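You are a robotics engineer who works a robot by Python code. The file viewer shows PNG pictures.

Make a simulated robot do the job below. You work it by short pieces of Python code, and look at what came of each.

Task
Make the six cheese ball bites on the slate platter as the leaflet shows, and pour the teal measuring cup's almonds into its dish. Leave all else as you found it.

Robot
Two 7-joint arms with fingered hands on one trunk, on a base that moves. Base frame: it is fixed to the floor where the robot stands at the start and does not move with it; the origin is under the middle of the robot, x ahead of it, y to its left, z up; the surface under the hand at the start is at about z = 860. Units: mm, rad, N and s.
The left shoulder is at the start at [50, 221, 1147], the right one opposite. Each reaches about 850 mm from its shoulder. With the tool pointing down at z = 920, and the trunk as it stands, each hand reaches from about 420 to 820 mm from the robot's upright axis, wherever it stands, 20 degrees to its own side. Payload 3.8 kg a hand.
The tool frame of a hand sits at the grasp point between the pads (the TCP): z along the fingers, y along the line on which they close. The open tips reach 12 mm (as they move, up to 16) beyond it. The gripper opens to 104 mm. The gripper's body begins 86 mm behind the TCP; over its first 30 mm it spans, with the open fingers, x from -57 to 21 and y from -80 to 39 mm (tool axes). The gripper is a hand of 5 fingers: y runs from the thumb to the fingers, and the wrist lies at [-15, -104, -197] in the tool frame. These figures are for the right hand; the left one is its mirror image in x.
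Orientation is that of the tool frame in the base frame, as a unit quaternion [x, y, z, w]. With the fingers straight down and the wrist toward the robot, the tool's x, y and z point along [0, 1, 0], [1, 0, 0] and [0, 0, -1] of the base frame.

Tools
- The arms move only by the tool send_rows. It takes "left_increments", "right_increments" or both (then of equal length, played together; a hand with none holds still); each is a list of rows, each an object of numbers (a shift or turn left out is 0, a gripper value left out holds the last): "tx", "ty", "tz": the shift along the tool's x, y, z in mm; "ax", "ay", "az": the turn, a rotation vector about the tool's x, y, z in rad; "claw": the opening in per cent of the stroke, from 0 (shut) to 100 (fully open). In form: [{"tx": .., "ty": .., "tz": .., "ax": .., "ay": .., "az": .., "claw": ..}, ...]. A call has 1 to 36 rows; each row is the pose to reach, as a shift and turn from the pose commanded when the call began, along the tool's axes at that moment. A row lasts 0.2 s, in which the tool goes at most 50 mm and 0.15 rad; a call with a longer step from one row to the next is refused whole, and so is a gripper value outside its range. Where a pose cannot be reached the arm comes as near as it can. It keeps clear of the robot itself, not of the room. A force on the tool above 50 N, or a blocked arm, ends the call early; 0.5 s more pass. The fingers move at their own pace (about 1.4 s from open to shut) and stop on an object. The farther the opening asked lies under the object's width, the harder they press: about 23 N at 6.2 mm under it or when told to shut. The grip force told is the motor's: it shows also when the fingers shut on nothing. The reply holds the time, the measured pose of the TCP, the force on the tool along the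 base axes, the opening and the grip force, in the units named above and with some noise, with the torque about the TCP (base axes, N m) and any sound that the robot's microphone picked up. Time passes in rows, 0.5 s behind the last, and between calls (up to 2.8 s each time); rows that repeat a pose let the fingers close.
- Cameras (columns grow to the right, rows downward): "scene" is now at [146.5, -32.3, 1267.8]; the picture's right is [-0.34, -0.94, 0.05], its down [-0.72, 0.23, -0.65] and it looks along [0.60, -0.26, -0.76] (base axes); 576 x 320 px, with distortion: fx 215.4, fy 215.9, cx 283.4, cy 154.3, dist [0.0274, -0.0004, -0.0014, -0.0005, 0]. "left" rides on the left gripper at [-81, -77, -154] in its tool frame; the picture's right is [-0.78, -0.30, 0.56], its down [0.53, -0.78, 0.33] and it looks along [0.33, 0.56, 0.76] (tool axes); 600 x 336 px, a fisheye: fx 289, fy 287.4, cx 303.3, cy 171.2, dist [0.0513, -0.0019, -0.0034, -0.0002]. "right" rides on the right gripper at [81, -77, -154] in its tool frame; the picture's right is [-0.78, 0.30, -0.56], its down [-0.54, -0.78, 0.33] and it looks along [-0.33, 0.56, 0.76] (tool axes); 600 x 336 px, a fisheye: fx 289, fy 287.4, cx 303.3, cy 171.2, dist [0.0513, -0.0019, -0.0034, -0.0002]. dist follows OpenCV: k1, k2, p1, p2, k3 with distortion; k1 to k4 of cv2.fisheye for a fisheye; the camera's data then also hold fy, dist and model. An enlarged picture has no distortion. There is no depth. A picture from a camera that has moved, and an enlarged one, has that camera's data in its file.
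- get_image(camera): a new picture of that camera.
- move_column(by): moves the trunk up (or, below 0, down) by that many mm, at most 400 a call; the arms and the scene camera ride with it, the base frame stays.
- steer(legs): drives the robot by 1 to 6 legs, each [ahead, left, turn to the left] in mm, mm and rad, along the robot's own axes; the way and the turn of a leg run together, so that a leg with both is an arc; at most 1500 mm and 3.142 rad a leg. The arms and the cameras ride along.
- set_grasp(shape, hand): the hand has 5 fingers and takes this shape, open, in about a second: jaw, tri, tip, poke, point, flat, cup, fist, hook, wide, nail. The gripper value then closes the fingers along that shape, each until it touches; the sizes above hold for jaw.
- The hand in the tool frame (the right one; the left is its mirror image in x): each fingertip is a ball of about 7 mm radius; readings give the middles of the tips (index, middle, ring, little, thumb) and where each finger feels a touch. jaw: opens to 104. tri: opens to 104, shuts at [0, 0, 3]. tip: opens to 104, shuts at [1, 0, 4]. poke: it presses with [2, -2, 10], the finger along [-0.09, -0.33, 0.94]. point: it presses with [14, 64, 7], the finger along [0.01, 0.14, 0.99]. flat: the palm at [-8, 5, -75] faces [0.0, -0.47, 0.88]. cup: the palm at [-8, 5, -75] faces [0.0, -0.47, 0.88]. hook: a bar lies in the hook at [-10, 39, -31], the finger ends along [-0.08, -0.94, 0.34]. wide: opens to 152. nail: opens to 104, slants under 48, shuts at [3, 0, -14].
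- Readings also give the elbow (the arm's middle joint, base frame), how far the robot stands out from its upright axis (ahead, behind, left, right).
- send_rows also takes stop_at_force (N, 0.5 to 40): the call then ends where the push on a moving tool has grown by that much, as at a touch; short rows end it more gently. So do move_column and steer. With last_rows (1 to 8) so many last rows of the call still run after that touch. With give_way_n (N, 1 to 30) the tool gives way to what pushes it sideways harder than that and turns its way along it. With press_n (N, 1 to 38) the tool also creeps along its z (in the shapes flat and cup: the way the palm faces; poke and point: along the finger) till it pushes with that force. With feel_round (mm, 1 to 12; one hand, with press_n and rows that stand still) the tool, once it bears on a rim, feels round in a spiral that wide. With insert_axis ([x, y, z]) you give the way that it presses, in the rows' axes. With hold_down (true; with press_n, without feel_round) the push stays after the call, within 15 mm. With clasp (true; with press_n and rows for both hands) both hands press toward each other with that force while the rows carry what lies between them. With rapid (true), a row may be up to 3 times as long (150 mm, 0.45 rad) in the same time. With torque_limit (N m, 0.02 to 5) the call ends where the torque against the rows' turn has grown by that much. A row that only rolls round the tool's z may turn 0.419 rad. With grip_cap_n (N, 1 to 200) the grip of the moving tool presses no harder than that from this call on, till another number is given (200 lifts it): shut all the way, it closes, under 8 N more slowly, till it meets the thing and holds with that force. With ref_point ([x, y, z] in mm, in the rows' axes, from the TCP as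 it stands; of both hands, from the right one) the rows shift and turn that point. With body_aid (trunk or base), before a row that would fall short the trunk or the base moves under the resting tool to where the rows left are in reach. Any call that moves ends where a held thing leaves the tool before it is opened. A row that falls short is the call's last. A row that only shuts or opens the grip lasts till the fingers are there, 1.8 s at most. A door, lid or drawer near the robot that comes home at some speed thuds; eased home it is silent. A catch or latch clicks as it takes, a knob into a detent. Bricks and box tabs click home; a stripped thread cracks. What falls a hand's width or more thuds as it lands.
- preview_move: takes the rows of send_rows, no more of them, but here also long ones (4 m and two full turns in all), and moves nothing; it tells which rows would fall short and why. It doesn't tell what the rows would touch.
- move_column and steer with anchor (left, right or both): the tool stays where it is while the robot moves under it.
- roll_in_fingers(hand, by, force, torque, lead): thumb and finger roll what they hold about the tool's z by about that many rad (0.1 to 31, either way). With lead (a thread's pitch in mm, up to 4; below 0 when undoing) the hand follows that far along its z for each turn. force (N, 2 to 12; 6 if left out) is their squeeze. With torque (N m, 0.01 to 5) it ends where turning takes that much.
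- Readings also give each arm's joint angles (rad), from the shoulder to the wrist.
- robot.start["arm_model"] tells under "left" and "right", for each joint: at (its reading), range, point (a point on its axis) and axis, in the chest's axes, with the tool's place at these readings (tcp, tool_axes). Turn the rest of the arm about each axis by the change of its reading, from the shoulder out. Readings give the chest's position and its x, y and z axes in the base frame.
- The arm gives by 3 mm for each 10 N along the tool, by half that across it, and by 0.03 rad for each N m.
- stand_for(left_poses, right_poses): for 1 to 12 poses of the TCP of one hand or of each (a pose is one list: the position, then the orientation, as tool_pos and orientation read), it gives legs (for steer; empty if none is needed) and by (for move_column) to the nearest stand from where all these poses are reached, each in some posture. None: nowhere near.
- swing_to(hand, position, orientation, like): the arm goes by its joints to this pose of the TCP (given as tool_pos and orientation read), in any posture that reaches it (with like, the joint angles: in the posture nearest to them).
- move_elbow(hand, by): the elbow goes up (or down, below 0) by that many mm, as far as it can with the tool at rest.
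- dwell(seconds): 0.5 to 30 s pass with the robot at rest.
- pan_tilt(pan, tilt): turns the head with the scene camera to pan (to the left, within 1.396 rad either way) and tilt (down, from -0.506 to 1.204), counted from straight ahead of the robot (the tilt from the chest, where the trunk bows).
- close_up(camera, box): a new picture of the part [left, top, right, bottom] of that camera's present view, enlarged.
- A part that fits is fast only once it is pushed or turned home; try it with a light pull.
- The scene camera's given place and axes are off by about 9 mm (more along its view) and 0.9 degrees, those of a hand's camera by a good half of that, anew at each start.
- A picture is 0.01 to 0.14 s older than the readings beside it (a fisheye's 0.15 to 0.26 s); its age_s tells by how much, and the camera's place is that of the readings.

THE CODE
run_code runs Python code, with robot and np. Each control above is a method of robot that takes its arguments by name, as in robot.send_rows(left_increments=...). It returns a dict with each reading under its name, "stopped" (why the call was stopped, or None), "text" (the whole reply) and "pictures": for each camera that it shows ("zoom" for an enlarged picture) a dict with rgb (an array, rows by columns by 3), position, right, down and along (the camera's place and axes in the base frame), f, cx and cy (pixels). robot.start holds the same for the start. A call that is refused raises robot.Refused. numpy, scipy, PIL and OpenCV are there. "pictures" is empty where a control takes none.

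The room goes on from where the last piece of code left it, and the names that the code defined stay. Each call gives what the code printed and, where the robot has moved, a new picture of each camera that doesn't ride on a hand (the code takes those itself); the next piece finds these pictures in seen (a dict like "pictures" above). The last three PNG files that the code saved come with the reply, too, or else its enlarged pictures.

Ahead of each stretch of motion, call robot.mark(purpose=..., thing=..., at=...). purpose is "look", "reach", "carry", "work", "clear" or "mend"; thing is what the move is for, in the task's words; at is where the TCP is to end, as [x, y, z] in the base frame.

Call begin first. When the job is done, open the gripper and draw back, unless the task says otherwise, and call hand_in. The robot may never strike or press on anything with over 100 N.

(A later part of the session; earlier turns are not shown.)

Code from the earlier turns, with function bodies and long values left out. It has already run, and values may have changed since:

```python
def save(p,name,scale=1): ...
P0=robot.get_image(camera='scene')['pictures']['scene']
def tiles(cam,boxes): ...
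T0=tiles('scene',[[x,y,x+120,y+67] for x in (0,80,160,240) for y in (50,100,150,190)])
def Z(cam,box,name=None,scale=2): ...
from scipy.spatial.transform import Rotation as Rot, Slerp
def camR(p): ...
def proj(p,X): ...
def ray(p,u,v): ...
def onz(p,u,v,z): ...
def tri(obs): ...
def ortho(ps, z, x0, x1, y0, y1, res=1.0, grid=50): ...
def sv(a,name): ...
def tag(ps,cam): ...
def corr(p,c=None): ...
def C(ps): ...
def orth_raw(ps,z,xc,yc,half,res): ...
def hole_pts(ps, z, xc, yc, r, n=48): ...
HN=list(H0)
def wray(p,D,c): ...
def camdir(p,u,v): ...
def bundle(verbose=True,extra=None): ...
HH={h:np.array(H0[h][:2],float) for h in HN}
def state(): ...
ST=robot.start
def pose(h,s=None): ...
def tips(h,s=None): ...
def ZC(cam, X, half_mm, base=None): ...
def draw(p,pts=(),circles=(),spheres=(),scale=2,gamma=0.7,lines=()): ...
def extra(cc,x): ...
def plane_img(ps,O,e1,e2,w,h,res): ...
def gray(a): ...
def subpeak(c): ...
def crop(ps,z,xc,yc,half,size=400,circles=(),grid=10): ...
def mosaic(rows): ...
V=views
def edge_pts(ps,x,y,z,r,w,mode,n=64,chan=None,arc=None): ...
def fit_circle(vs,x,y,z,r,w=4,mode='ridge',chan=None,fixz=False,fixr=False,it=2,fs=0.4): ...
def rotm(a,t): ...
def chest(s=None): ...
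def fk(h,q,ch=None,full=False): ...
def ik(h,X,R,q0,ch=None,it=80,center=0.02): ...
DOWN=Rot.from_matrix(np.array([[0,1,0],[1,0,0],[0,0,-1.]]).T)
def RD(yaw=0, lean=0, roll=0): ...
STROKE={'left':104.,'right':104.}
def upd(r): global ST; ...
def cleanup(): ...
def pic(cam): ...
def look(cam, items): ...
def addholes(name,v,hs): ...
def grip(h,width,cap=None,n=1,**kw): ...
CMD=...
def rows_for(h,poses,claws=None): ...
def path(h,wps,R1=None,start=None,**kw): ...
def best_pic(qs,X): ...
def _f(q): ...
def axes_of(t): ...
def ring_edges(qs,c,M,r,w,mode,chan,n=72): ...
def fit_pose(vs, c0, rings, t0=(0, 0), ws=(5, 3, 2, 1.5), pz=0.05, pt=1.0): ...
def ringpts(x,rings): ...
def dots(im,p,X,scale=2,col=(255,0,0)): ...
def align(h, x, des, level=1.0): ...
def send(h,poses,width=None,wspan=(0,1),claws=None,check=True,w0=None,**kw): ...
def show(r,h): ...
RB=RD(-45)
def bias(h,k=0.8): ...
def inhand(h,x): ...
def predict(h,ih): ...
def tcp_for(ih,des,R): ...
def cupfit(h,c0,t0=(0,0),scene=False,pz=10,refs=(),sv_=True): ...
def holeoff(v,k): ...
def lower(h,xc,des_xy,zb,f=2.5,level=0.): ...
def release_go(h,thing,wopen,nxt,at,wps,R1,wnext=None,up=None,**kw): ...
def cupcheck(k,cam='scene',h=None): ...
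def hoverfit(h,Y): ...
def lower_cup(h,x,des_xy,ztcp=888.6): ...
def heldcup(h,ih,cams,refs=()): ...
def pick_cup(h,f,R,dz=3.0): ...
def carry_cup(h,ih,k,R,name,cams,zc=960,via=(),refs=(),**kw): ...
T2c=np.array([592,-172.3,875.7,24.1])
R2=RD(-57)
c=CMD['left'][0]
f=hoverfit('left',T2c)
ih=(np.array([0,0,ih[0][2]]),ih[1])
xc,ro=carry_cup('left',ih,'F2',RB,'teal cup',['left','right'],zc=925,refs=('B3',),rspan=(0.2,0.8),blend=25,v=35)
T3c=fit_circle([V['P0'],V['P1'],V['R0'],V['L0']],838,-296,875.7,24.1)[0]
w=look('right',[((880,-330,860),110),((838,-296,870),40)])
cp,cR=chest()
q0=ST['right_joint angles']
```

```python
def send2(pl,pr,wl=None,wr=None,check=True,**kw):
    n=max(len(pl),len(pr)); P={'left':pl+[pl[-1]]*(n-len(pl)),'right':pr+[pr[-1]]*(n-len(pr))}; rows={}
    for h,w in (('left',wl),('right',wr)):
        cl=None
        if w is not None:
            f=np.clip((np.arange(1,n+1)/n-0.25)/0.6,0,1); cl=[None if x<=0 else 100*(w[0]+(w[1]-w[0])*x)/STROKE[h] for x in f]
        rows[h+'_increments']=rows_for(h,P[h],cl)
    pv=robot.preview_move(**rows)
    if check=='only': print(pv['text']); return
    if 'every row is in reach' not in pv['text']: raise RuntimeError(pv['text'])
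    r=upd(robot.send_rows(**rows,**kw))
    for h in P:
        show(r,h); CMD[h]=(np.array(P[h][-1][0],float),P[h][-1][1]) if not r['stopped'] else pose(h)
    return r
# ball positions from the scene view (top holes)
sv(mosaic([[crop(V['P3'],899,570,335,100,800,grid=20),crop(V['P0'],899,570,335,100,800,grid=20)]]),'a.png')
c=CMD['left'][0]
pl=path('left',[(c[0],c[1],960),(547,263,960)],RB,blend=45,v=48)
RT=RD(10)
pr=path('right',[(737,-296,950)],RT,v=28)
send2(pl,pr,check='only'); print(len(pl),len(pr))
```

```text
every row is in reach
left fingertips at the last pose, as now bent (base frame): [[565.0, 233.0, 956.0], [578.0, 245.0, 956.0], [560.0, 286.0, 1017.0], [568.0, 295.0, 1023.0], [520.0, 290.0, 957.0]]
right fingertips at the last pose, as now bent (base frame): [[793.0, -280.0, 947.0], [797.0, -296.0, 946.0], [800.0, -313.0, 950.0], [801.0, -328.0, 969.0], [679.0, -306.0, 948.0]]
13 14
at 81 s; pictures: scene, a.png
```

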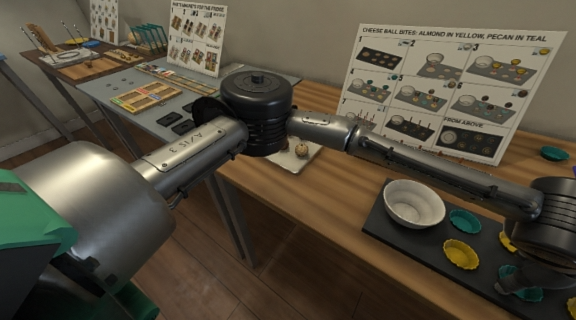

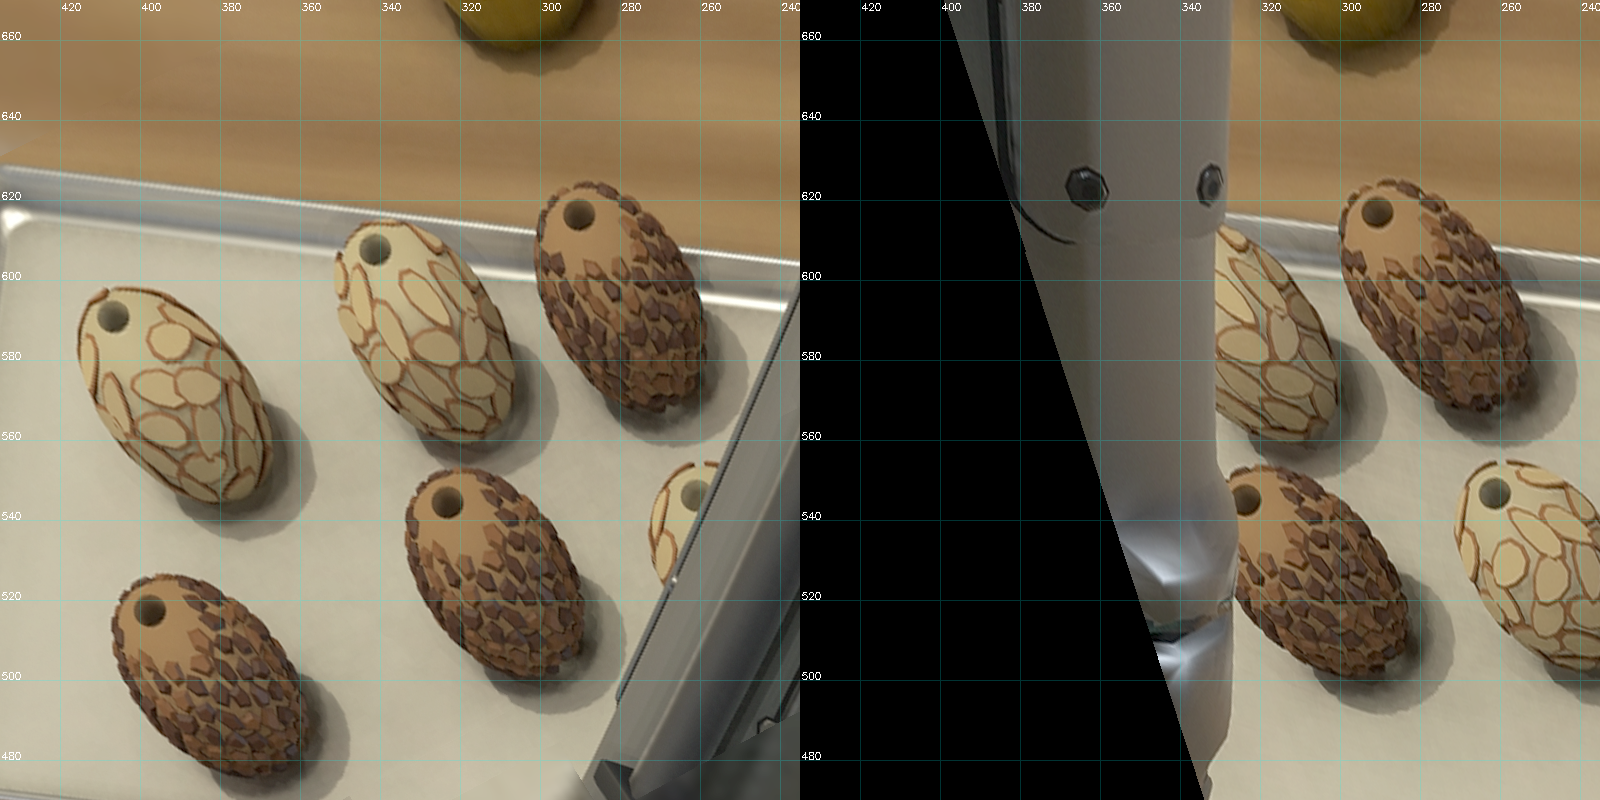

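```python
robot.mark(purpose='reach',thing='teal cup',at=[837,-296,878])
r=upd(robot.set_grasp(shape='tri',hand='right')); show(r,'right')
r=send2(pl,pr,wr=(104,64))
pre={h:pose(h) for h in ('left','right')}; b0=ST['robot x, y, heading']
r=upd(robot.steer(legs=[[100,0,0]])); show(r,'right'); print(b0,r['robot x, y, heading'],r['chest position'],r['stands out'])
def rebase(pre):
    for h in pre:
        p0,R0=pre[h]; p1,R1=pose(h); yaw=(R1*R0.inv()).as_rotvec()[2]; dR=Rot.from_euler('z',yaw)
        CMD[h]=(p1+dR.apply(CMD[h][0]-p0),dR*CMD[h][1])
rebase(pre)
w=look('right',[(T3c[:3],45)]); print(fit_circle([w],*T3c,w=6,fixr=True))
save(w[0],'l0.png',2); cleanup()
```

```text
t=82.3 stop=None pos=[ 452.6 -389.1 1060.6] rot=[0. 0. 0.] F=[-0.9, 0.1, -0.2] T=[-0.02, 0.0, 0.01] w=102.3 g=0.1 elbow=[29.4, -495.9, 1243.2]
   q [0.616, 1.93, -0.304, 2.08, 1.679, -0.988, 0.452] tips [[8.7, 58.3, 3.3], [-8.8, 58.8, 5.0], [-25.7, -6.3, -52.2], [-36.3, -9.1, -56.2], [0.1, -58.8, 2.2]] {}
Traceback (most recent call last):
  File "code51", line 4, in <module>
    r=send2(pl,pr,wr=(104,64))
  File "code50", line 11, in send2
    if 'every row is in reach' not in pv['text']: raise RuntimeError(pv['text'])
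                                                  ^^^^^^^^^^^^^^^^^^^^^^^^^^^^^^
RuntimeError: right hand would fall short: row 13, 14 (row 13: joint 1, 2 at its end (1 is at the shoulder); short by 4.0 mm and 0.0 rad; another posture of the arm reaches the last pose; with body_aid the robot looks for a place from which the rows are in reach)
left fingertips at the last pose, as now bent (base frame): [[565.0, 233.0, 956.0], [578.0, 245.0, 956.0], [559.0, 286.0, 1015.0], [566.0, 295.0, 1022.0], [520.0, 290.0, 957.0]]
right fingertips at the last pose, as now bent (base frame): [[793.0, -278.0, 947.0], [797.0, -294.0, 946.0], [734.0, -321.0, 1002.0], [734.0, -333.0, 1006.0], [679.0, -306.0, 948.0]]
at 82 s; pictures: scene
```

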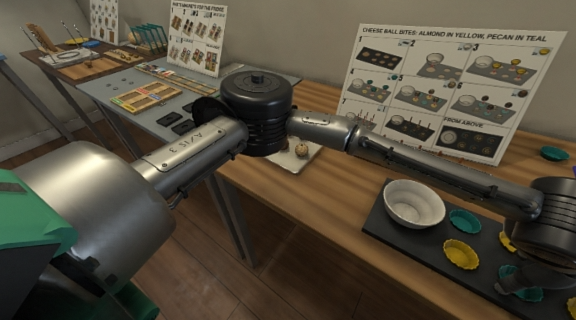

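```python
for dx in (100,115,130):
    for yaw in (0,10,20):
        R_=RD(yaw); p1=path('right',[(837-dx,-296,950)],R_,v=28); p2=path('right',[(837-dx,-296,877)],R_,start=p1[-1],v=25)
        pv=robot.preview_move(right_increments=rows_for('right',p1+p2)); print(dx,yaw,pv['text'].split('\n')[0][:170])
q=np.array(ST['right_joint angles'])
for X,R in path('right',[(722,-296,950)],RT,v=28):
    q,e,a,mg,P=ik('right',X,R,q,center=0.0); print(q.round(2),round(e,1),P[3].round())
```

```text
100 0 every row is in reach
100 10 every row is in reach
100 20 every row is in reach
115 0 every row is in reach
115 10 every row is in reach
115 20 every row is in reach
130 0 every row is in reach
130 10 every row is in reach
130 20 every row is in reach
[ 0.57  1.9  -0.26  2.06  1.65 -1.    0.46] 0.0 [  39. -499. 1239.]
[ 0.37  1.82 -0.06  2.02  1.58 -1.04  0.48] 0.0 [  62. -504. 1222.]
[ 0.04  1.84  0.22  1.95  1.57 -0.99  0.49] 0.0 [  87. -500. 1229.]
[-0.15  1.96  0.31  1.88  1.64 -0.87  0.49] 0.0 [ 110. -487. 1255.]
[-0.3   2.06  0.38  1.8   1.7  -0.78  0.47] 0.0 [ 136. -474. 1268.]
[-0.43  2.14  0.45  1.71  1.76 -0.72  0.43] 0.0 [ 162. -460. 1275.]
[-0.55  2.21  0.51  1.61  1.82 -0.68  0.39] 0.0 [ 187. -446. 1275.]
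[-0.66  2.28  0.57  1.51  1.88 -0.65  0.32] 0.0 [ 212. -432. 1270.]
[-0.77  2.34  0.63  1.39  1.95 -0.63  0.25] 0.0 [ 235. -417. 1261.]
[-0.88  2.41  0.7   1.25  2.01 -0.64  0.18] 0.0 [ 258. -401. 1248.]
[-0.99  2.49  0.76  1.1   2.08 -0.65  0.09] 0.0 [ 279. -382. 1231.]
[-1.08  2.55  0.82  0.97  2.13 -0.67  0.02] 0.0 [ 295. -366. 1216.]
[-1.14  2.55  0.91  0.91  2.06 -0.71  0.02] 0.0 [ 299. -363. 1204.]
at 82 s; pictures: scene
```

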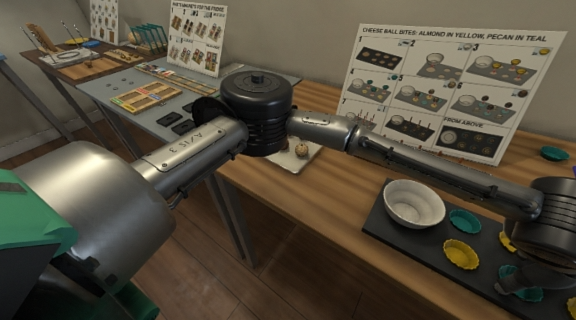

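```python
q0=np.array(ST['right_joint angles']); Xs=np.array([727,-296,965.])
for like in ([1.3,0.5,-0.7,0.9,1,-1.2,0],[1.45,0.4,-1.2,0.9,1.3,-1,0]):
    q1,e,a,mg,P=ik('right',Xs,RT,like,center=0.0); print(q1.round(2),e,mg,P[3].round())
    for t in np.linspace(0,1,7):
        x,Rt,P,A=fk('right',q0+(q1-q0)*t,full=True); print('  ',x.round(),(Rot.from_matrix(Rt)*DOWN.inv()).as_rotvec(degrees=True).round(),P[3].round())
```

```text
[ 1.4   0.52 -0.74  0.87  0.93 -1.21 -0.05] 4.704854343361856e-05 0.7935856059908988 [ 307. -347. 1087.]
   [ 451. -388. 1062.] [ 0.  0. -0.] [  31. -497. 1245.]
   [ 501. -433. 1068.] [ 4. -6. -3.] [  57. -512. 1184.]
   [ 550. -460. 1051.] [ 7. -9. -4.] [  99. -509. 1132.]
   [ 601. -459. 1022.] [ 9. -9. -4.] [ 152. -490. 1094.]
   [ 651. -426.  992.] [ 8. -7. -1.] [ 209. -455. 1073.]
   [ 695. -369.  971.] [ 6. -4.  3.] [ 263. -407. 1072.]
   [ 727. -296.  965.] [-0. -0. 10.] [ 307. -347. 1087.]
[ 1.56  0.62 -1.18  0.87  1.26 -1.08  0.03] 0.00010006210277437815 0.8307213232058531 [ 302. -367. 1121.]
   [ 451. -388. 1062.] [ 0.  0. -0.] [  31. -497. 1245.]
   [ 495. -429. 1052.] [ 7. -4. -4.] [  54. -511. 1186.]
   [ 541. -446. 1022.] [12. -5. -5.] [  95. -510. 1137.]
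   [ 592. -433.  987.] [14. -4. -4.] [ 147. -494. 1105.]
   [ 642. -396.  960.] [13. -2. -0.] [ 204. -463. 1091.]
   [ 688. -346.  951.] [ 9. -1.  5.] [ 259. -420. 1098.]
   [ 727. -296.  965.] [-0. -0. 10.] [ 302. -367. 1121.]
at 82 s; pictures: none, as the robot has not moved
```

```python
robot.mark(purpose='reach',thing='almond ball',at=[547,262,960])
r=send('left',pl)
robot.mark(purpose='reach',thing='teal cup',at=[837,-296,878])
Xs=np.array([727,-296,975.])
r=upd(robot.swing_to(hand='right',position=[float(x) for x in Xs],orientation=[float(x) for x in RT.as_quat()],like=[1.4,0.52,-0.74,0.87,0.93,-1.21,-0.05])); show(r,'right')
CMD['right']=(Xs,RT)
assert not r['stopped']
pre={h:pose(h) for h in ('left','right')}; b0=ST['robot x, y, heading']
r=upd(robot.steer(legs=[[110,0,0]])); show(r,'right'); print(b0,r['robot x, y, heading'],r['chest position'],r['stands out'])
def rebase(pre):
    for h in pre:
        p0,R0=pre[h]; p1,R1=pose(h); yaw=(R1*R0.inv()).as_rotvec()[2]; dR=Rot.from_euler('z',yaw)
        CMD[h]=(p1+dR.apply(CMD[h][0]-p0),dR*CMD[h][1])
rebase(pre)
w=look('right',[(T3c[:3],45)]); print(fit_circle([w],*T3c,w=6,fixr=True))
save(w[0],'l0.png',2); cleanup()
```

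```text
t=85.4 stop=None pos=[545.1 262.3 959.5] rot=[ -0.2   0.  -45.1] F=[-0.1, 0.0, -0.6] T=[-0.04, 0.02, 0.01] w=57.6 g=0.1 elbow=[179.7, 484.4, 1146.9]
   q [1.689, 1.211, -1.506, 1.726, 1.763, -0.993, -0.323] tips [[-8.7, 34.7, 4.0], [9.3, 36.2, 4.4], [25.5, -7.4, -54.4], [35.0, -8.1, -62.3], [-0.1, -36.7, 2.5]] {}
   n 13 err [-1.9 -0.7 -0.5]
t=88.5 stop=None pos=[ 727.9 -295.6  973.4] rot=[-0.3  0.2 10.1] F=[-0.1, -0.7, -0.1] T=[0.01, -0.02, 0.01] w=102.3 g=0.0 elbow=[308.5, -348.0, 1090.5]
   q [1.41, 0.517, -0.733, 0.871, 0.927, -1.234, -0.042] tips [[8.7, 58.3, 3.3], [-8.8, 58.8, 5.0], [-25.1, -7.2, -55.2], [-36.5, -7.9, -61.2], [-0.4, -60.2, 2.6]] {}
t=90.6 stop=None pos=[ 840.5 -294.6  973.1] rot=[-0.2  0.2 10.1] F=[0.1, 0.7, 0.0] T=[0.03, 0.0, 0.01] w=102.3 g=0.0 elbow=[420.6, -346.6, 1090.7]
   q [1.408, 0.517, -0.733, 0.873, 0.927, -1.234, -0.042] tips [[8.7, 58.3, 3.3], [-8.8, 58.8, 5.0], [-25.1, -7.2, -55.2], [-36.5, -7.9, -61.2], [-0.4, -60.2, 2.6]] {}
[-1.7, 2.0, -0.0] [114.4, -0.9, -0.0] [123.6, 0.4, 1152.6] [806.0, 354.0, 549.0, 419.0]
(array([ 840.18, -297.71,  875.8 ,   24.09]), 64, 64)
at 91 s; pictures: scene, l0.png
```

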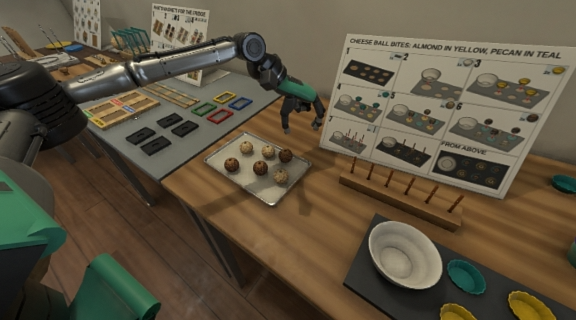

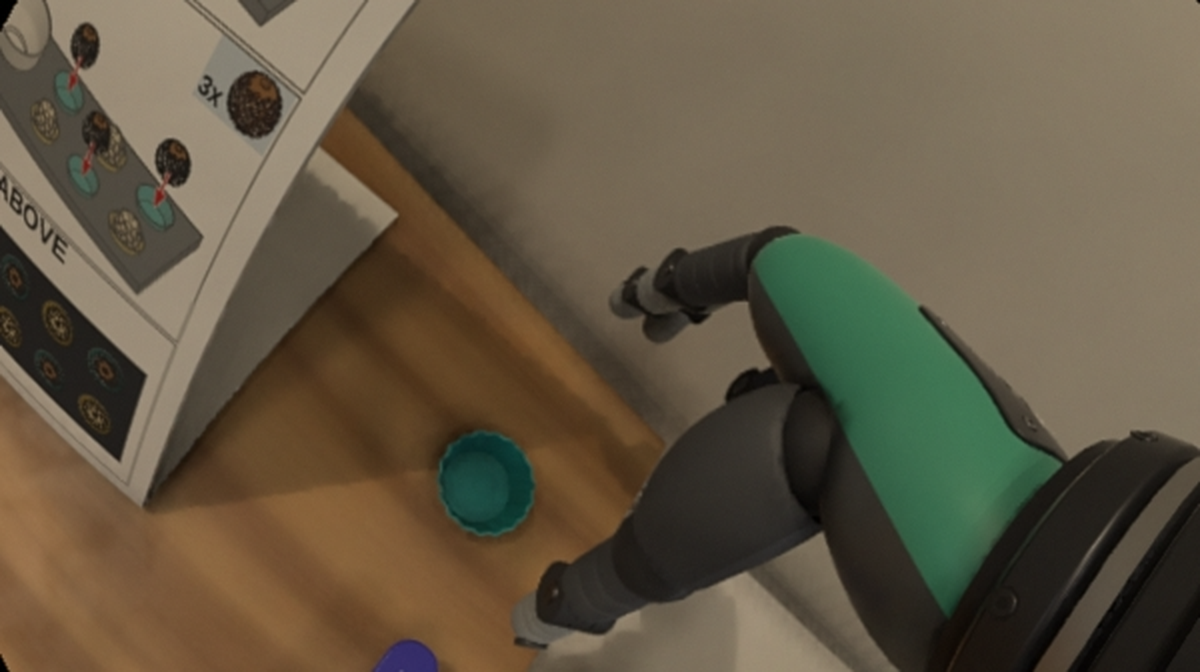

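```python
V['P5']=look('scene',[((x,y,882),32) for x,y in ((546.5,261.5),(607.5,341.3),(591,407),(544.3,323.3),(616.5,290.3),(517.3,397.7))]+[((630,100,910),45),((630,20,910),45),((630,-60,910),45),((*HH['D'],900),70)])
T3n=np.array([840.2,-297.7,875.8,24.1])
r=send('right',path('right',[(T3n[0]-0.7,T3n[1],900)],RT,v=25),width=64,w0=104,wspan=(0,0.8))
f=hoverfit('right',T3n)
ih=pick_cup('right',f,RT,dz=3.0)
```

```text
t=92.1 stop=None pos=[ 840.1 -298.8  899. ] rot=[-0.2  0.2 10.1] F=[0.2, -0.3, -0.3] T=[0.02, 0.02, 0.01] w=58.9 g=0.2 elbow=[411.5, -347.7, 1059.7]
   q [1.286, 0.508, -0.726, 0.845, 0.913, -1.1, -0.07] tips [[8.7, 36.8, 4.3], [-8.5, 37.0, 3.2], [-25.3, -7.1, -55.8], [-35.7, -7.7, -62.0], [-0.4, -36.0, 2.5]] {}
   n 5 err [ 0.6 -1.1 -1. ]
seen (array([ 839.15, -295.56,  875.37,   24.13]), 64, 64) (array([ 839.13, -295.56,  875.4 ,   24.12]), 64, 64)
t=93.3 stop=None pos=[ 837.6 -296.4  879. ] rot=[-0.2  0.2 10.1] F=[-0.2, -0.8, -0.4] T=[-0.02, 0.0, -0.02] w=62.8 g=0.0 elbow=[408.9, -342.6, 1051.3]
   q [1.253, 0.504, -0.726, 0.843, 0.906, -1.065, -0.068] tips [[8.9, 38.9, 4.1], [-9.3, 38.8, 3.5], [-24.3, -7.1, -55.5], [-35.7, -7.7, -62.0], [0.0, -39.7, 2.9]] {}
   n 4 err [-0.7 -1.4  0. ]
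t=94.4 stop=None pos=[ 837.7 -296.4  879.4] rot=[-0.2  0.2 10.1] F=[0.9, 1.2, 0.8] T=[-0.02, 0.02, 0.06] w=43.8 g=4.8 elbow=[408.9, -342.6, 1051.3]
   q [1.253, 0.504, -0.726, 0.843, 0.906, -1.065, -0.068] tips [[8.0, 30.0, 3.9], [-7.7, 29.5, 4.4], [-24.7, -6.7, -61.6], [-35.3, -6.8, -65.3], [0.3, -28.9, 3.1]] {'right_mean force': [0.09, 0.14, 0.29], 'right_touch': [[8.1, 23.5, 2.1], [-7.0, 24.8, 2.3], None, None, [0.5, -22.7, 3.5]]}
cup [ 839.8 -296.8  863. ] tilt [-1.2 -0.1] [(62, 69), (49, 61)] ih [-0.7  2.  16.4]
at 94 s; pictures: scene, h.png, a.png
```

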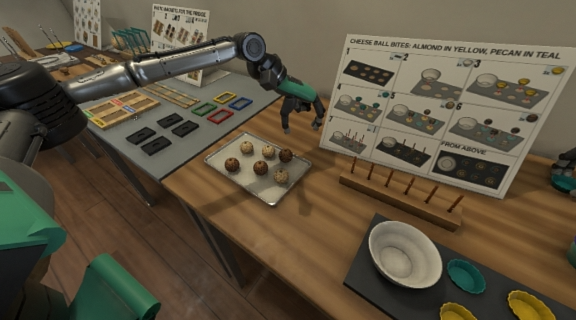

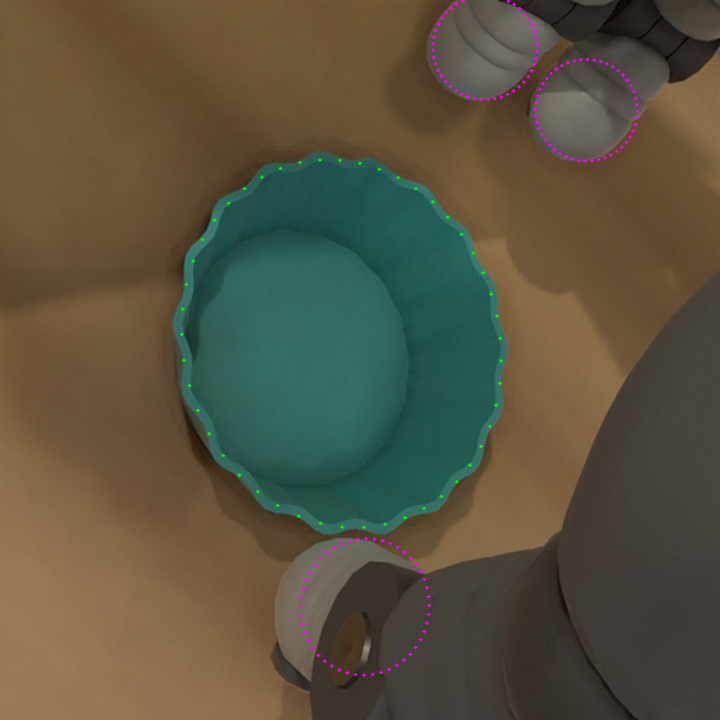

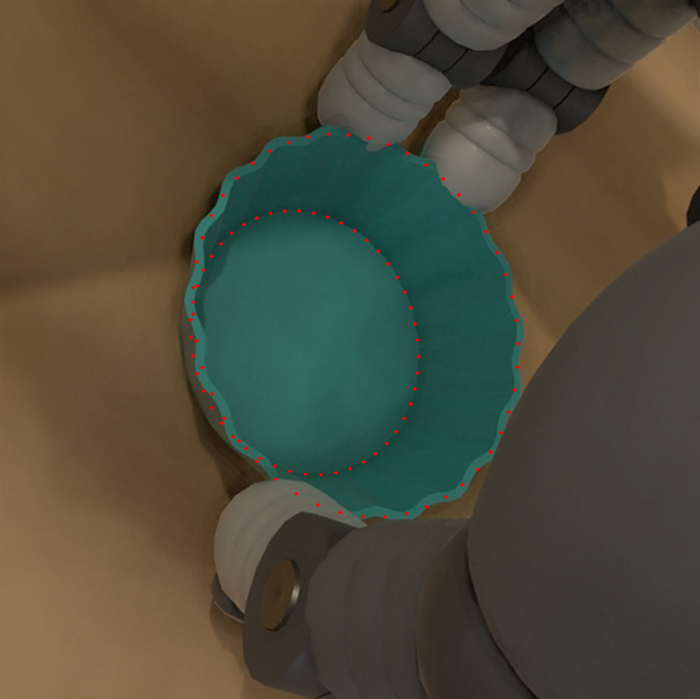

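```python
robot.mark(purpose='carry',thing='teal cup',at=[494,-261,889])
c=CMD['right'][0]
r=send('right',path('right',[(c[0],c[1],915),(c[0]-25,c[1],948)],RT,v=25,blend=15)); assert not r['stopped']
pre={h:pose(h) for h in ('left','right')}
r=upd(robot.steer(legs=[[-113,0,0]])); show(r,'right'); print(r['robot x, y, heading'],r['chest position']); assert not r['stopped']
rebase(pre)
r=upd(robot.pan_tilt(pan=0.0,tilt=0.72))
s=look('scene',[((*HH['B3'],872),34)]+[((*HH[k],878),36) for k in ('F1','F2','F3','B1','B2')]); print(holeoff(s,'B3'))
for k in ('F1','F2','F3','B1','B2'): im=cupcheck(k)
cleanup()
```

```text
t=96.0 stop=None pos=[ 813.9 -295.   948. ] rot=[-0.2  0.1 10.1] F=[-0.5, -0.1, -0.9] T=[0.02, 0.0, 0.01] w=43.0 g=4.9 elbow=[399.8, -369.4, 1059.5]
   q [1.26, 0.609, -0.691, 1.094, 0.909, -1.243, 0.038] tips [[8.0, 30.0, 3.9], [-7.7, 29.5, 4.4], [-24.2, -6.1, -63.6], [-37.1, -7.0, -69.2], [0.3, -28.9, 3.1]] {'right_touch': [[8.0, 24.9, 2.3], [-7.0, 25.2, 2.9], None, None, [0.9, -22.8, 3.5]]}
   n 6 err [ 0.6 -0.   0. ]
t=97.9 stop=None pos=[ 700.5 -294.4  945.5] rot=[-0.2  0.2 10.2] F=[-0.6, -0.5, 0.1] T=[-0.02, 0.0, 0.0] w=43.0 g=5.0 elbow=[285.2, -371.7, 1059.5]
   q [1.262, 0.607, -0.691, 1.093, 0.909, -1.243, 0.038] tips [[8.0, 30.0, 3.9], [-7.7, 29.5, 4.4], [-24.2, -6.1, -63.6], [-37.1, -7.0, -69.2], [0.3, -28.9, 3.1]] {'right_touch': [[7.6, 25.1, 1.7], [-7.3, 25.3, 2.2], None, None, [0.9, -22.9, 2.9]]}
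[1.3, -0.2, 0.001] [9.9, -0.1, 1152.9]
 ref B3 [-0.2  0. ] 48 48
[-0.2366  0.0047]
check F1 [0.9 0.4 0. ] [0.1 0. ] [(66, 72), (39, 56)]
check F2 [ 1.5 -1.3  0.1] [-0.3 -0.2] [(72, 72), (44, 55)]
check F3 [ 0.6 -0.8  0.2] [-0.  -0.1] [(60, 72), (43, 65)]
check B1 [1.7 0.4 0.1] [ 0.4 -0.3] [(68, 72), (43, 60)]
check B2 [ 0.1 -1.7  0.1] [-0.5  0.4] [(72, 72), (47, 61)]
at 99 s; pictures: scene, 471_zoom.png, 473_zoom.png, 475_zoom.png
```

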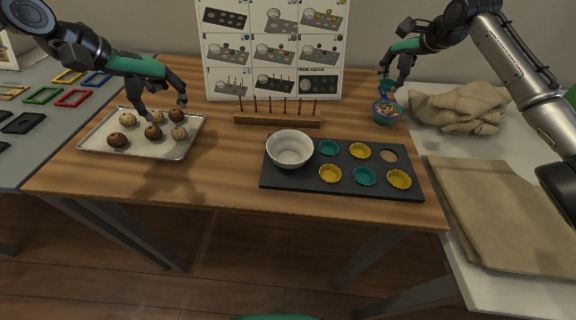

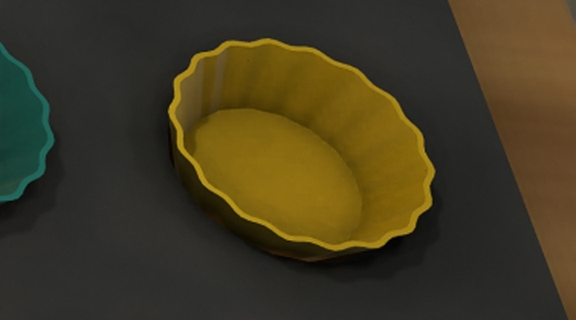

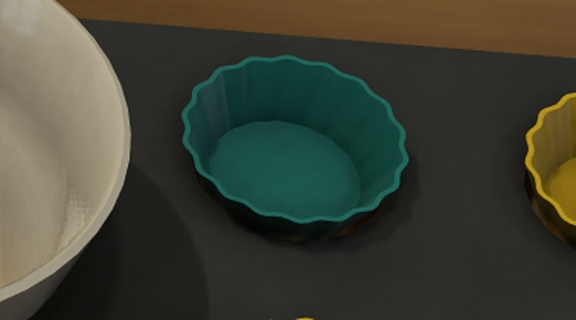

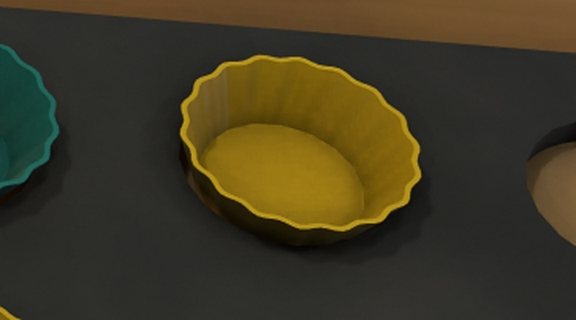

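```python
V['R2']=look('right',[((643,-292,890),60)]); V['P6']=look('scene',[((643,-292,885),55),((720,-298,900),40),((630,100,910),45),((630,20,910),45),((630,-60,910),45)])
RR=RD(45); ih=(np.array([0,1,16.]),ih[1])
t=tcp_for(ih,(*HH['B3'],884),RR); c=CMD['right'][0]
r=send('right',path('right',[(t[0]+30,t[1]-4,945),(t[0],t[1],925),t],RR,blend=30,v=38,rspan=(0,0.85))); assert not r['stopped']
xc,ro=heldcup('right',ih,['right','scene']); print(xc[:2]-HH['B3'])
print('right cam vs scene for B2/F2:'); cupcheck('B2','right'); cupcheck('B1','right'); cleanup()
```

```text
t=101.5 stop=None pos=[ 493.9 -261.3  899.8] rot=[ 0.1  0.2 45. ] F=[-0.1, 1.1, 0.2] T=[0.06, 0.03, 0.03] w=44.2 g=5.1 elbow=[136.3, -480.1, 1044.9]
   q [0.637, 1.148, -0.459, 1.922, 1.421, -1.143, -0.288] tips [[8.9, 29.6, 4.6], [-9.1, 29.6, 3.4], [-25.0, -4.9, -64.3], [-37.1, -7.0, -69.2], [-0.4, -28.8, 2.4]] {'right_touch': [[7.3, 24.1, 2.0], [-8.2, 24.0, 1.7], None, None, [1.1, -23.1, 3.6]]}
   n 9 err [ 0.1  0.8 -0.2]
cup [ 494.6 -260.7  884.9] tilt [ 0.9 -0.9] [(93, 130), (66, 114)] ih [-0.1  0.9 14.9]
[0.042  0.6412]
right cam vs scene for B2/F2:
check B2 [1.1 0.  0.3] [-0.8  0.1] [(61, 72), (41, 60)]
check B1 [1.8 1.7 0.5] [ 4.3 -3.5] [(40, 63), (48, 70)]
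at 102 s; pictures: scene, a.png
```

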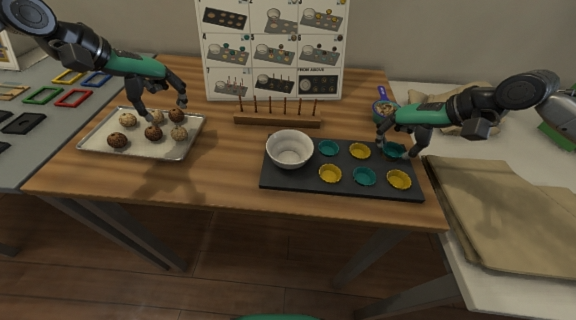

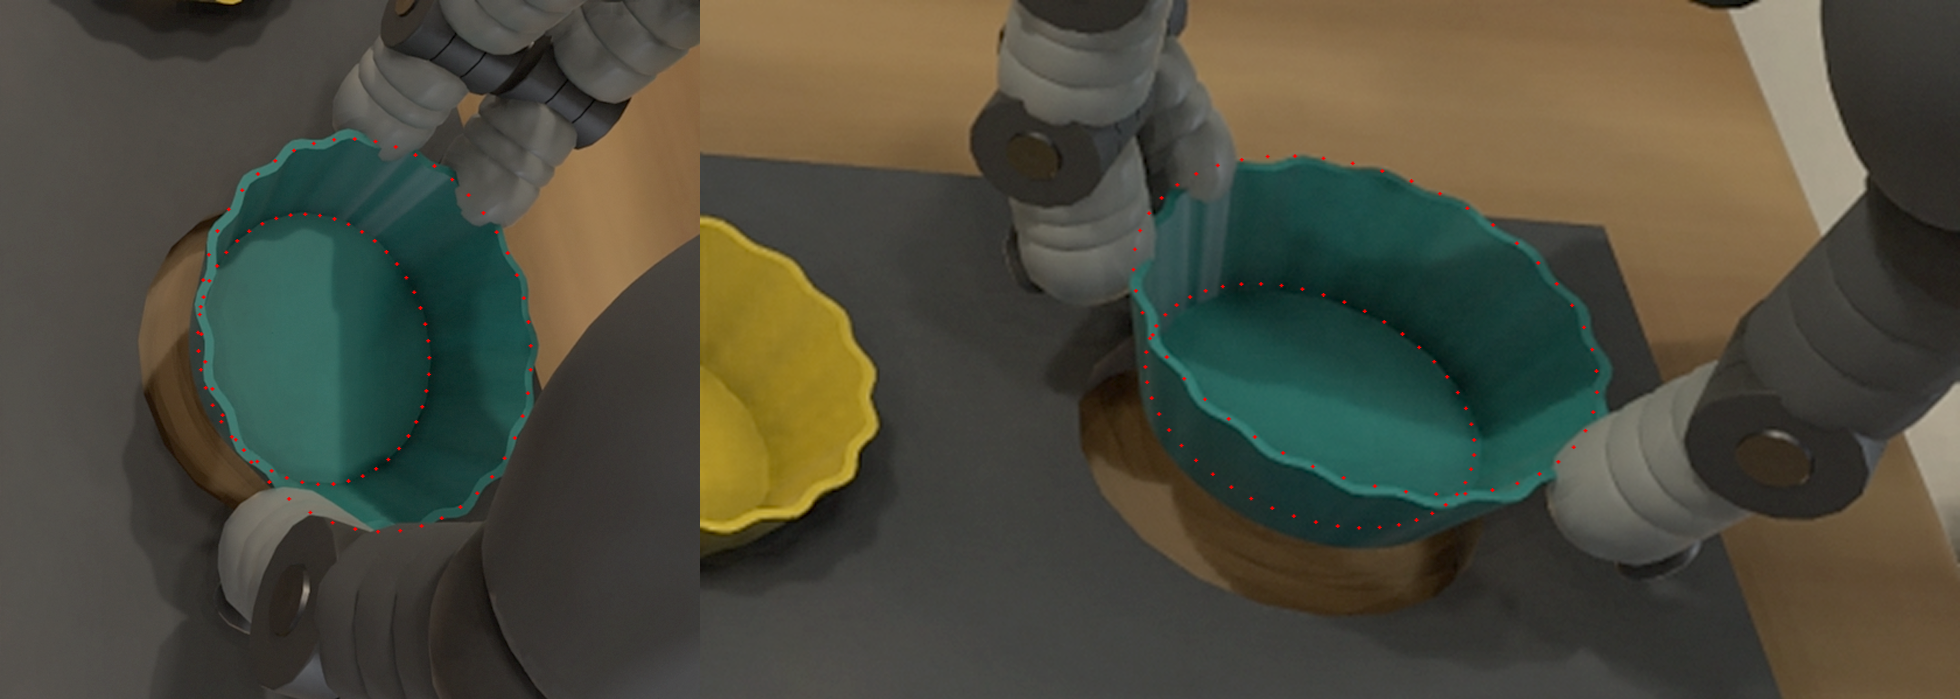

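```python
r=lower_cup('right',xc,HH['B3']+[0.3,0.4],888.8)
robot.mark(purpose='clear',thing='teal cup',at=[470,-450,950])
r=grip('right',57)
sv(np.hstack([cupcheck('B3','right')]),'b.png'); cupcheck('B3','scene')
Rp=pic('right'); p,R=pose('right'); q=corr(Rp)
CAMT={'right':(R.inv().apply(q['position']-p),camR(q)@R.as_matrix())}
def simcam(h,X,R):
    o,M=CAMT[h]; d=dict(Rp); d['position']=X+R.apply(o); d['right'],d['down'],d['along']=M@R.as_matrix().T; return d
pts=np.array([(*HH[k],z) for k in HN[1:] for z in (890,930)])
for X in ((470,-450,950),(500,-450,950),(440,-460,950)):
  for yaw in (60,75,90):
    for lean in (0,-15):
        R_=RD(yaw,lean); d=simcam('right',np.array(X,float),R_); uv=proj(d,pts)
        qq,e,a,mg,P=ik('right',np.array(X,float),R_,ST['right_joint angles'])
        print(X,yaw,lean,d['position'].round(),'u',uv[:,0].min().round(),uv[:,0].max().round(),'v',uv[:,1].min().round(),uv[:,1].max().round(),'ik',round(e,1),round(mg,2),P[3].round())
```

```text
t=102.7 stop=None pos=[ 494.7 -262.7  891.1] rot=[ 0.1  0.2 45. ] F=[-0.3, 0.4, -0.5] T=[0.03, -0.04, -0.05] w=44.2 g=5.1 elbow=[132.9, -479.2, 1045.0]
   q [0.621, 1.143, -0.466, 1.911, 1.412, -1.126, -0.3] tips [[8.9, 29.6, 4.6], [-9.1, 29.6, 3.4], [-25.0, -4.9, -64.3], [-37.1, -7.0, -69.2], [-0.4, -28.8, 2.4]] {'right_touch': [[8.2, 24.3, 2.1], [-8.2, 24.1, 2.3], None, None, [0.9, -23.1, 3.3]]}
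   n 4 err [ 0.6 -0.4  2.1]
t=104.1 stop=None pos=[ 494.8 -262.8  891.3] rot=[ 0.1  0.2 45. ] F=[0.5, 0.1, -0.3] T=[0.0, 0.0, -0.03] w=56.2 g=0.0 elbow=[133.9, -479.9, 1043.0]
   q [0.621, 1.143, -0.466, 1.911, 1.412, -1.126, -0.3] tips [[8.8, 34.5, 4.1], [-9.1, 34.7, 3.5], [-25.6, -7.6, -55.7], [-36.1, -8.4, -62.1], [-0.2, -36.3, 3.2]] {'right_mean force': [0.26, 0.07, -0.2]}
check B3 [ 2.  -2.5  0.2] [-1.5 -1. ] [(62, 72), (40, 58)]
check B3 [ 1.7 -2.3  0.2] [-1.8 -0.9] [(59, 71), (39, 65)]
(470, -450, 950) 60 0 [ 363. -478. 1103.] u 202.0 286.0 v -58.0 60.0 ik 0.0 0.57 [ 109. -504. 1095.]
(470, -450, 950) 60 -15 [ 344. -510. 1078.] u 182.0 262.0 v -14.0 92.0 ik 0.0 0.55 [  87. -510. 1112.]
(470, -450, 950) 75 0 [ 373. -505. 1103.] u 248.0 336.0 v -32.0 79.0 ik 0.0 0.39 [ 137. -496. 1096.]
(470, -450, 950) 75 -15 [ 364. -540. 1078.] u 224.0 299.0 v 12.0 110.0 ik 0.0 0.36 [ 136. -493. 1078.]
(470, -450, 950) 90 0 [ 391. -528. 1103.] u 289.0 380.0 v 2.0 104.0 ik 0.0 0.26 [ 165. -488. 1109.]
(470, -450, 950) 90 -15 [ 391. -565. 1078.] u 262.0 341.0 v 43.0 133.0 ik 0.0 0.18 [ 179. -480. 1104.]
(500, -450, 950) 60 0 [ 393. -478. 1103.] u 173.0 263.0 v -66.0 53.0 ik 0.0 0.47 [ 145. -489. 1075.]
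(500, -450, 950) 60 -15 [ 374. -510. 1078.] u 155.0 238.0 v -22.0 85.0 ik 0.0 0.58 [ 124. -494. 1072.]
(500, -450, 950) 75 0 [ 403. -505. 1103.] u 223.0 319.0 v -43.0 67.0 ik 0.0 0.36 [ 170. -483. 1095.]
(500, -450, 950) 75 -15 [ 394. -540. 1078.] u 201.0 283.0 v 2.0 99.0 ik 0.0 0.33 [ 170. -480. 1083.]
(500, -450, 950) 90 0 [ 421. -528. 1103.] u 268.0 365.0 v -11.0 89.0 ik 0.0 0.24 [ 198. -472. 1114.]
(500, -450, 950) 90 -15 [ 421. -565. 1078.] u 243.0 327.0 v 31.0 119.0 ik 0.0 0.13 [ 219. -458. 1112.]
(440, -460, 950) 60 0 [ 333. -488. 1103.] u 229.0 309.0 v -53.0 60.0 ik 0.0 0.56 [  76. -512. 1179.]
(440, -460, 950) 60 -15 [ 314. -520. 1078.] u 207.0 281.0 v -8.0 93.0 ik 0.0 0.27 [  63. -514. 1165.]
(440, -460, 950) 75 0 [ 343. -515. 1103.] u 273.0 351.0 v -24.0 84.0 ik 0.0 0.41 [ 107. -505. 1101.]
(440, -460, 950) 75 -15 [ 334. -550. 1078.] u 247.0 317.0 v 20.0 115.0 ik 0.0 0.4 [ 104. -504. 1093.]
(440, -460, 950) 90 0 [ 361. -538. 1103.] u 311.0 394.0 v 13.0 114.0 ik 0.0 0.26 [ 134. -499. 1110.]
(440, -460, 950) 90 -15 [ 361. -575. 1078.] u 283.0 354.0 v 52.0 141.0 ik 0.0 0.18 [ 148. -494. 1103.]
at 104 s; pictures: scene, b.png
```

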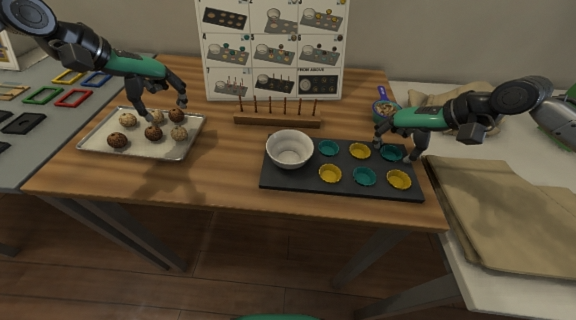

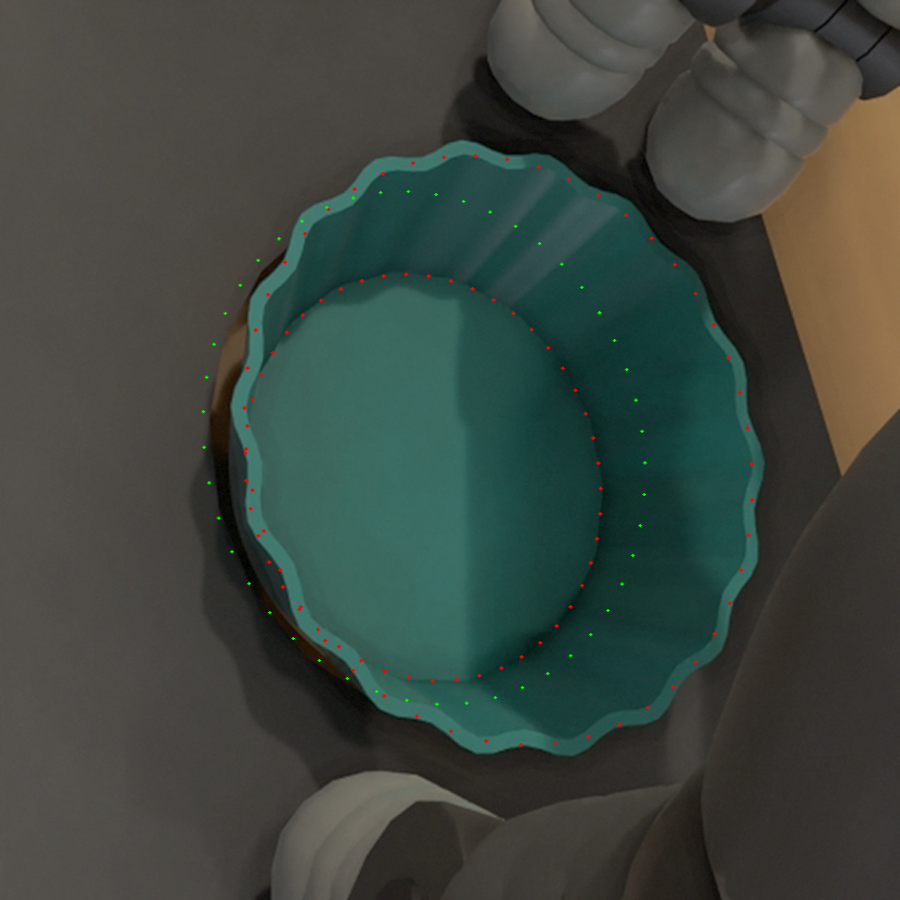

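```python
c=CMD['right'][0]; RPARK=RD(78,-18)
r=send('right',path('right',[(c[0],c[1],945),(470,-450,955)],RPARK,blend=35,v=40,rspan=(0.25,1)))
BALL={'A1':(546.5,261.5),'A2':(607.5,341.3),'A3':(591,407),'P1':(544.3,323.3),'P2':(616.5,290.3),'P3':(517.3,397.7)}
V['L3']=look('left',[((*BALL['A1'],882),34),((*BALL['P1'],882),34),((*BALL['P2'],882),34),((560,228,870),50)])
V['P7']=look('scene',[((*BALL[k],882),30) for k in BALL])
for k in BALL:
    print(k,fit_circle([V[n] for n in ('P3','P5','P7')+(('L3',) if k=='A1' else ())],*BALL[k],899,4,w=2.5,mode='edge',chan=[-1,0,0]))
cir=[((*BALL['A1'],899),4)]; sp=[((*BALL['A1'],881),19)]
sv(np.hstack([draw(V['L3'][1],circles=cir,spheres=sp,scale=640/600),draw(V['P7'][1],circles=cir,spheres=sp)]),'a.png')
sv(mosaic([[crop(V[n],872,540,240,70,530) for n in ('P3','P5','L3')]]),'b.png')
save(pic('right'),'l0.png',2); cleanup()
```

```text
t=106.6 stop=None pos=[ 471.2 -449.9  955.6] rot=[ 12.4 -15.4  77.4] F=[-0.1, -0.1, 0.1] T=[0.01, -0.01, 0.05] w=56.4 g=0.1 elbow=[154.0, -481.9, 1057.3]
   q [0.791, 1.115, -0.239, 1.091, 2.018, -1.794, -1.466] tips [[8.8, 34.5, 4.1], [-9.1, 34.7, 3.5], [-25.6, -7.6, -55.7], [-36.0, -8.1, -61.4], [-0.2, -36.3, 3.2]] {}
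   n 10 err [1.2 0.1 0.6]
A1 (array([547.11, 261.64, 898.05,   4.03]), 243, 256)
A2 (array([608.67, 341.99, 898.36,   4.02]), 192, 192)
A3 (array([591.31, 407.12, 898.87,   4.01]), 186, 192)
P1 (array([544.8 , 323.49, 898.79,   4.02]), 192, 192)
P2 (array([617.22, 290.79, 898.42,   4.01]), 192, 192)
P3 (array([517.71, 397.94, 898.83,   4.02]), 192, 192)
at 107 s; pictures: scene, a.png, b.png, l0.png
```

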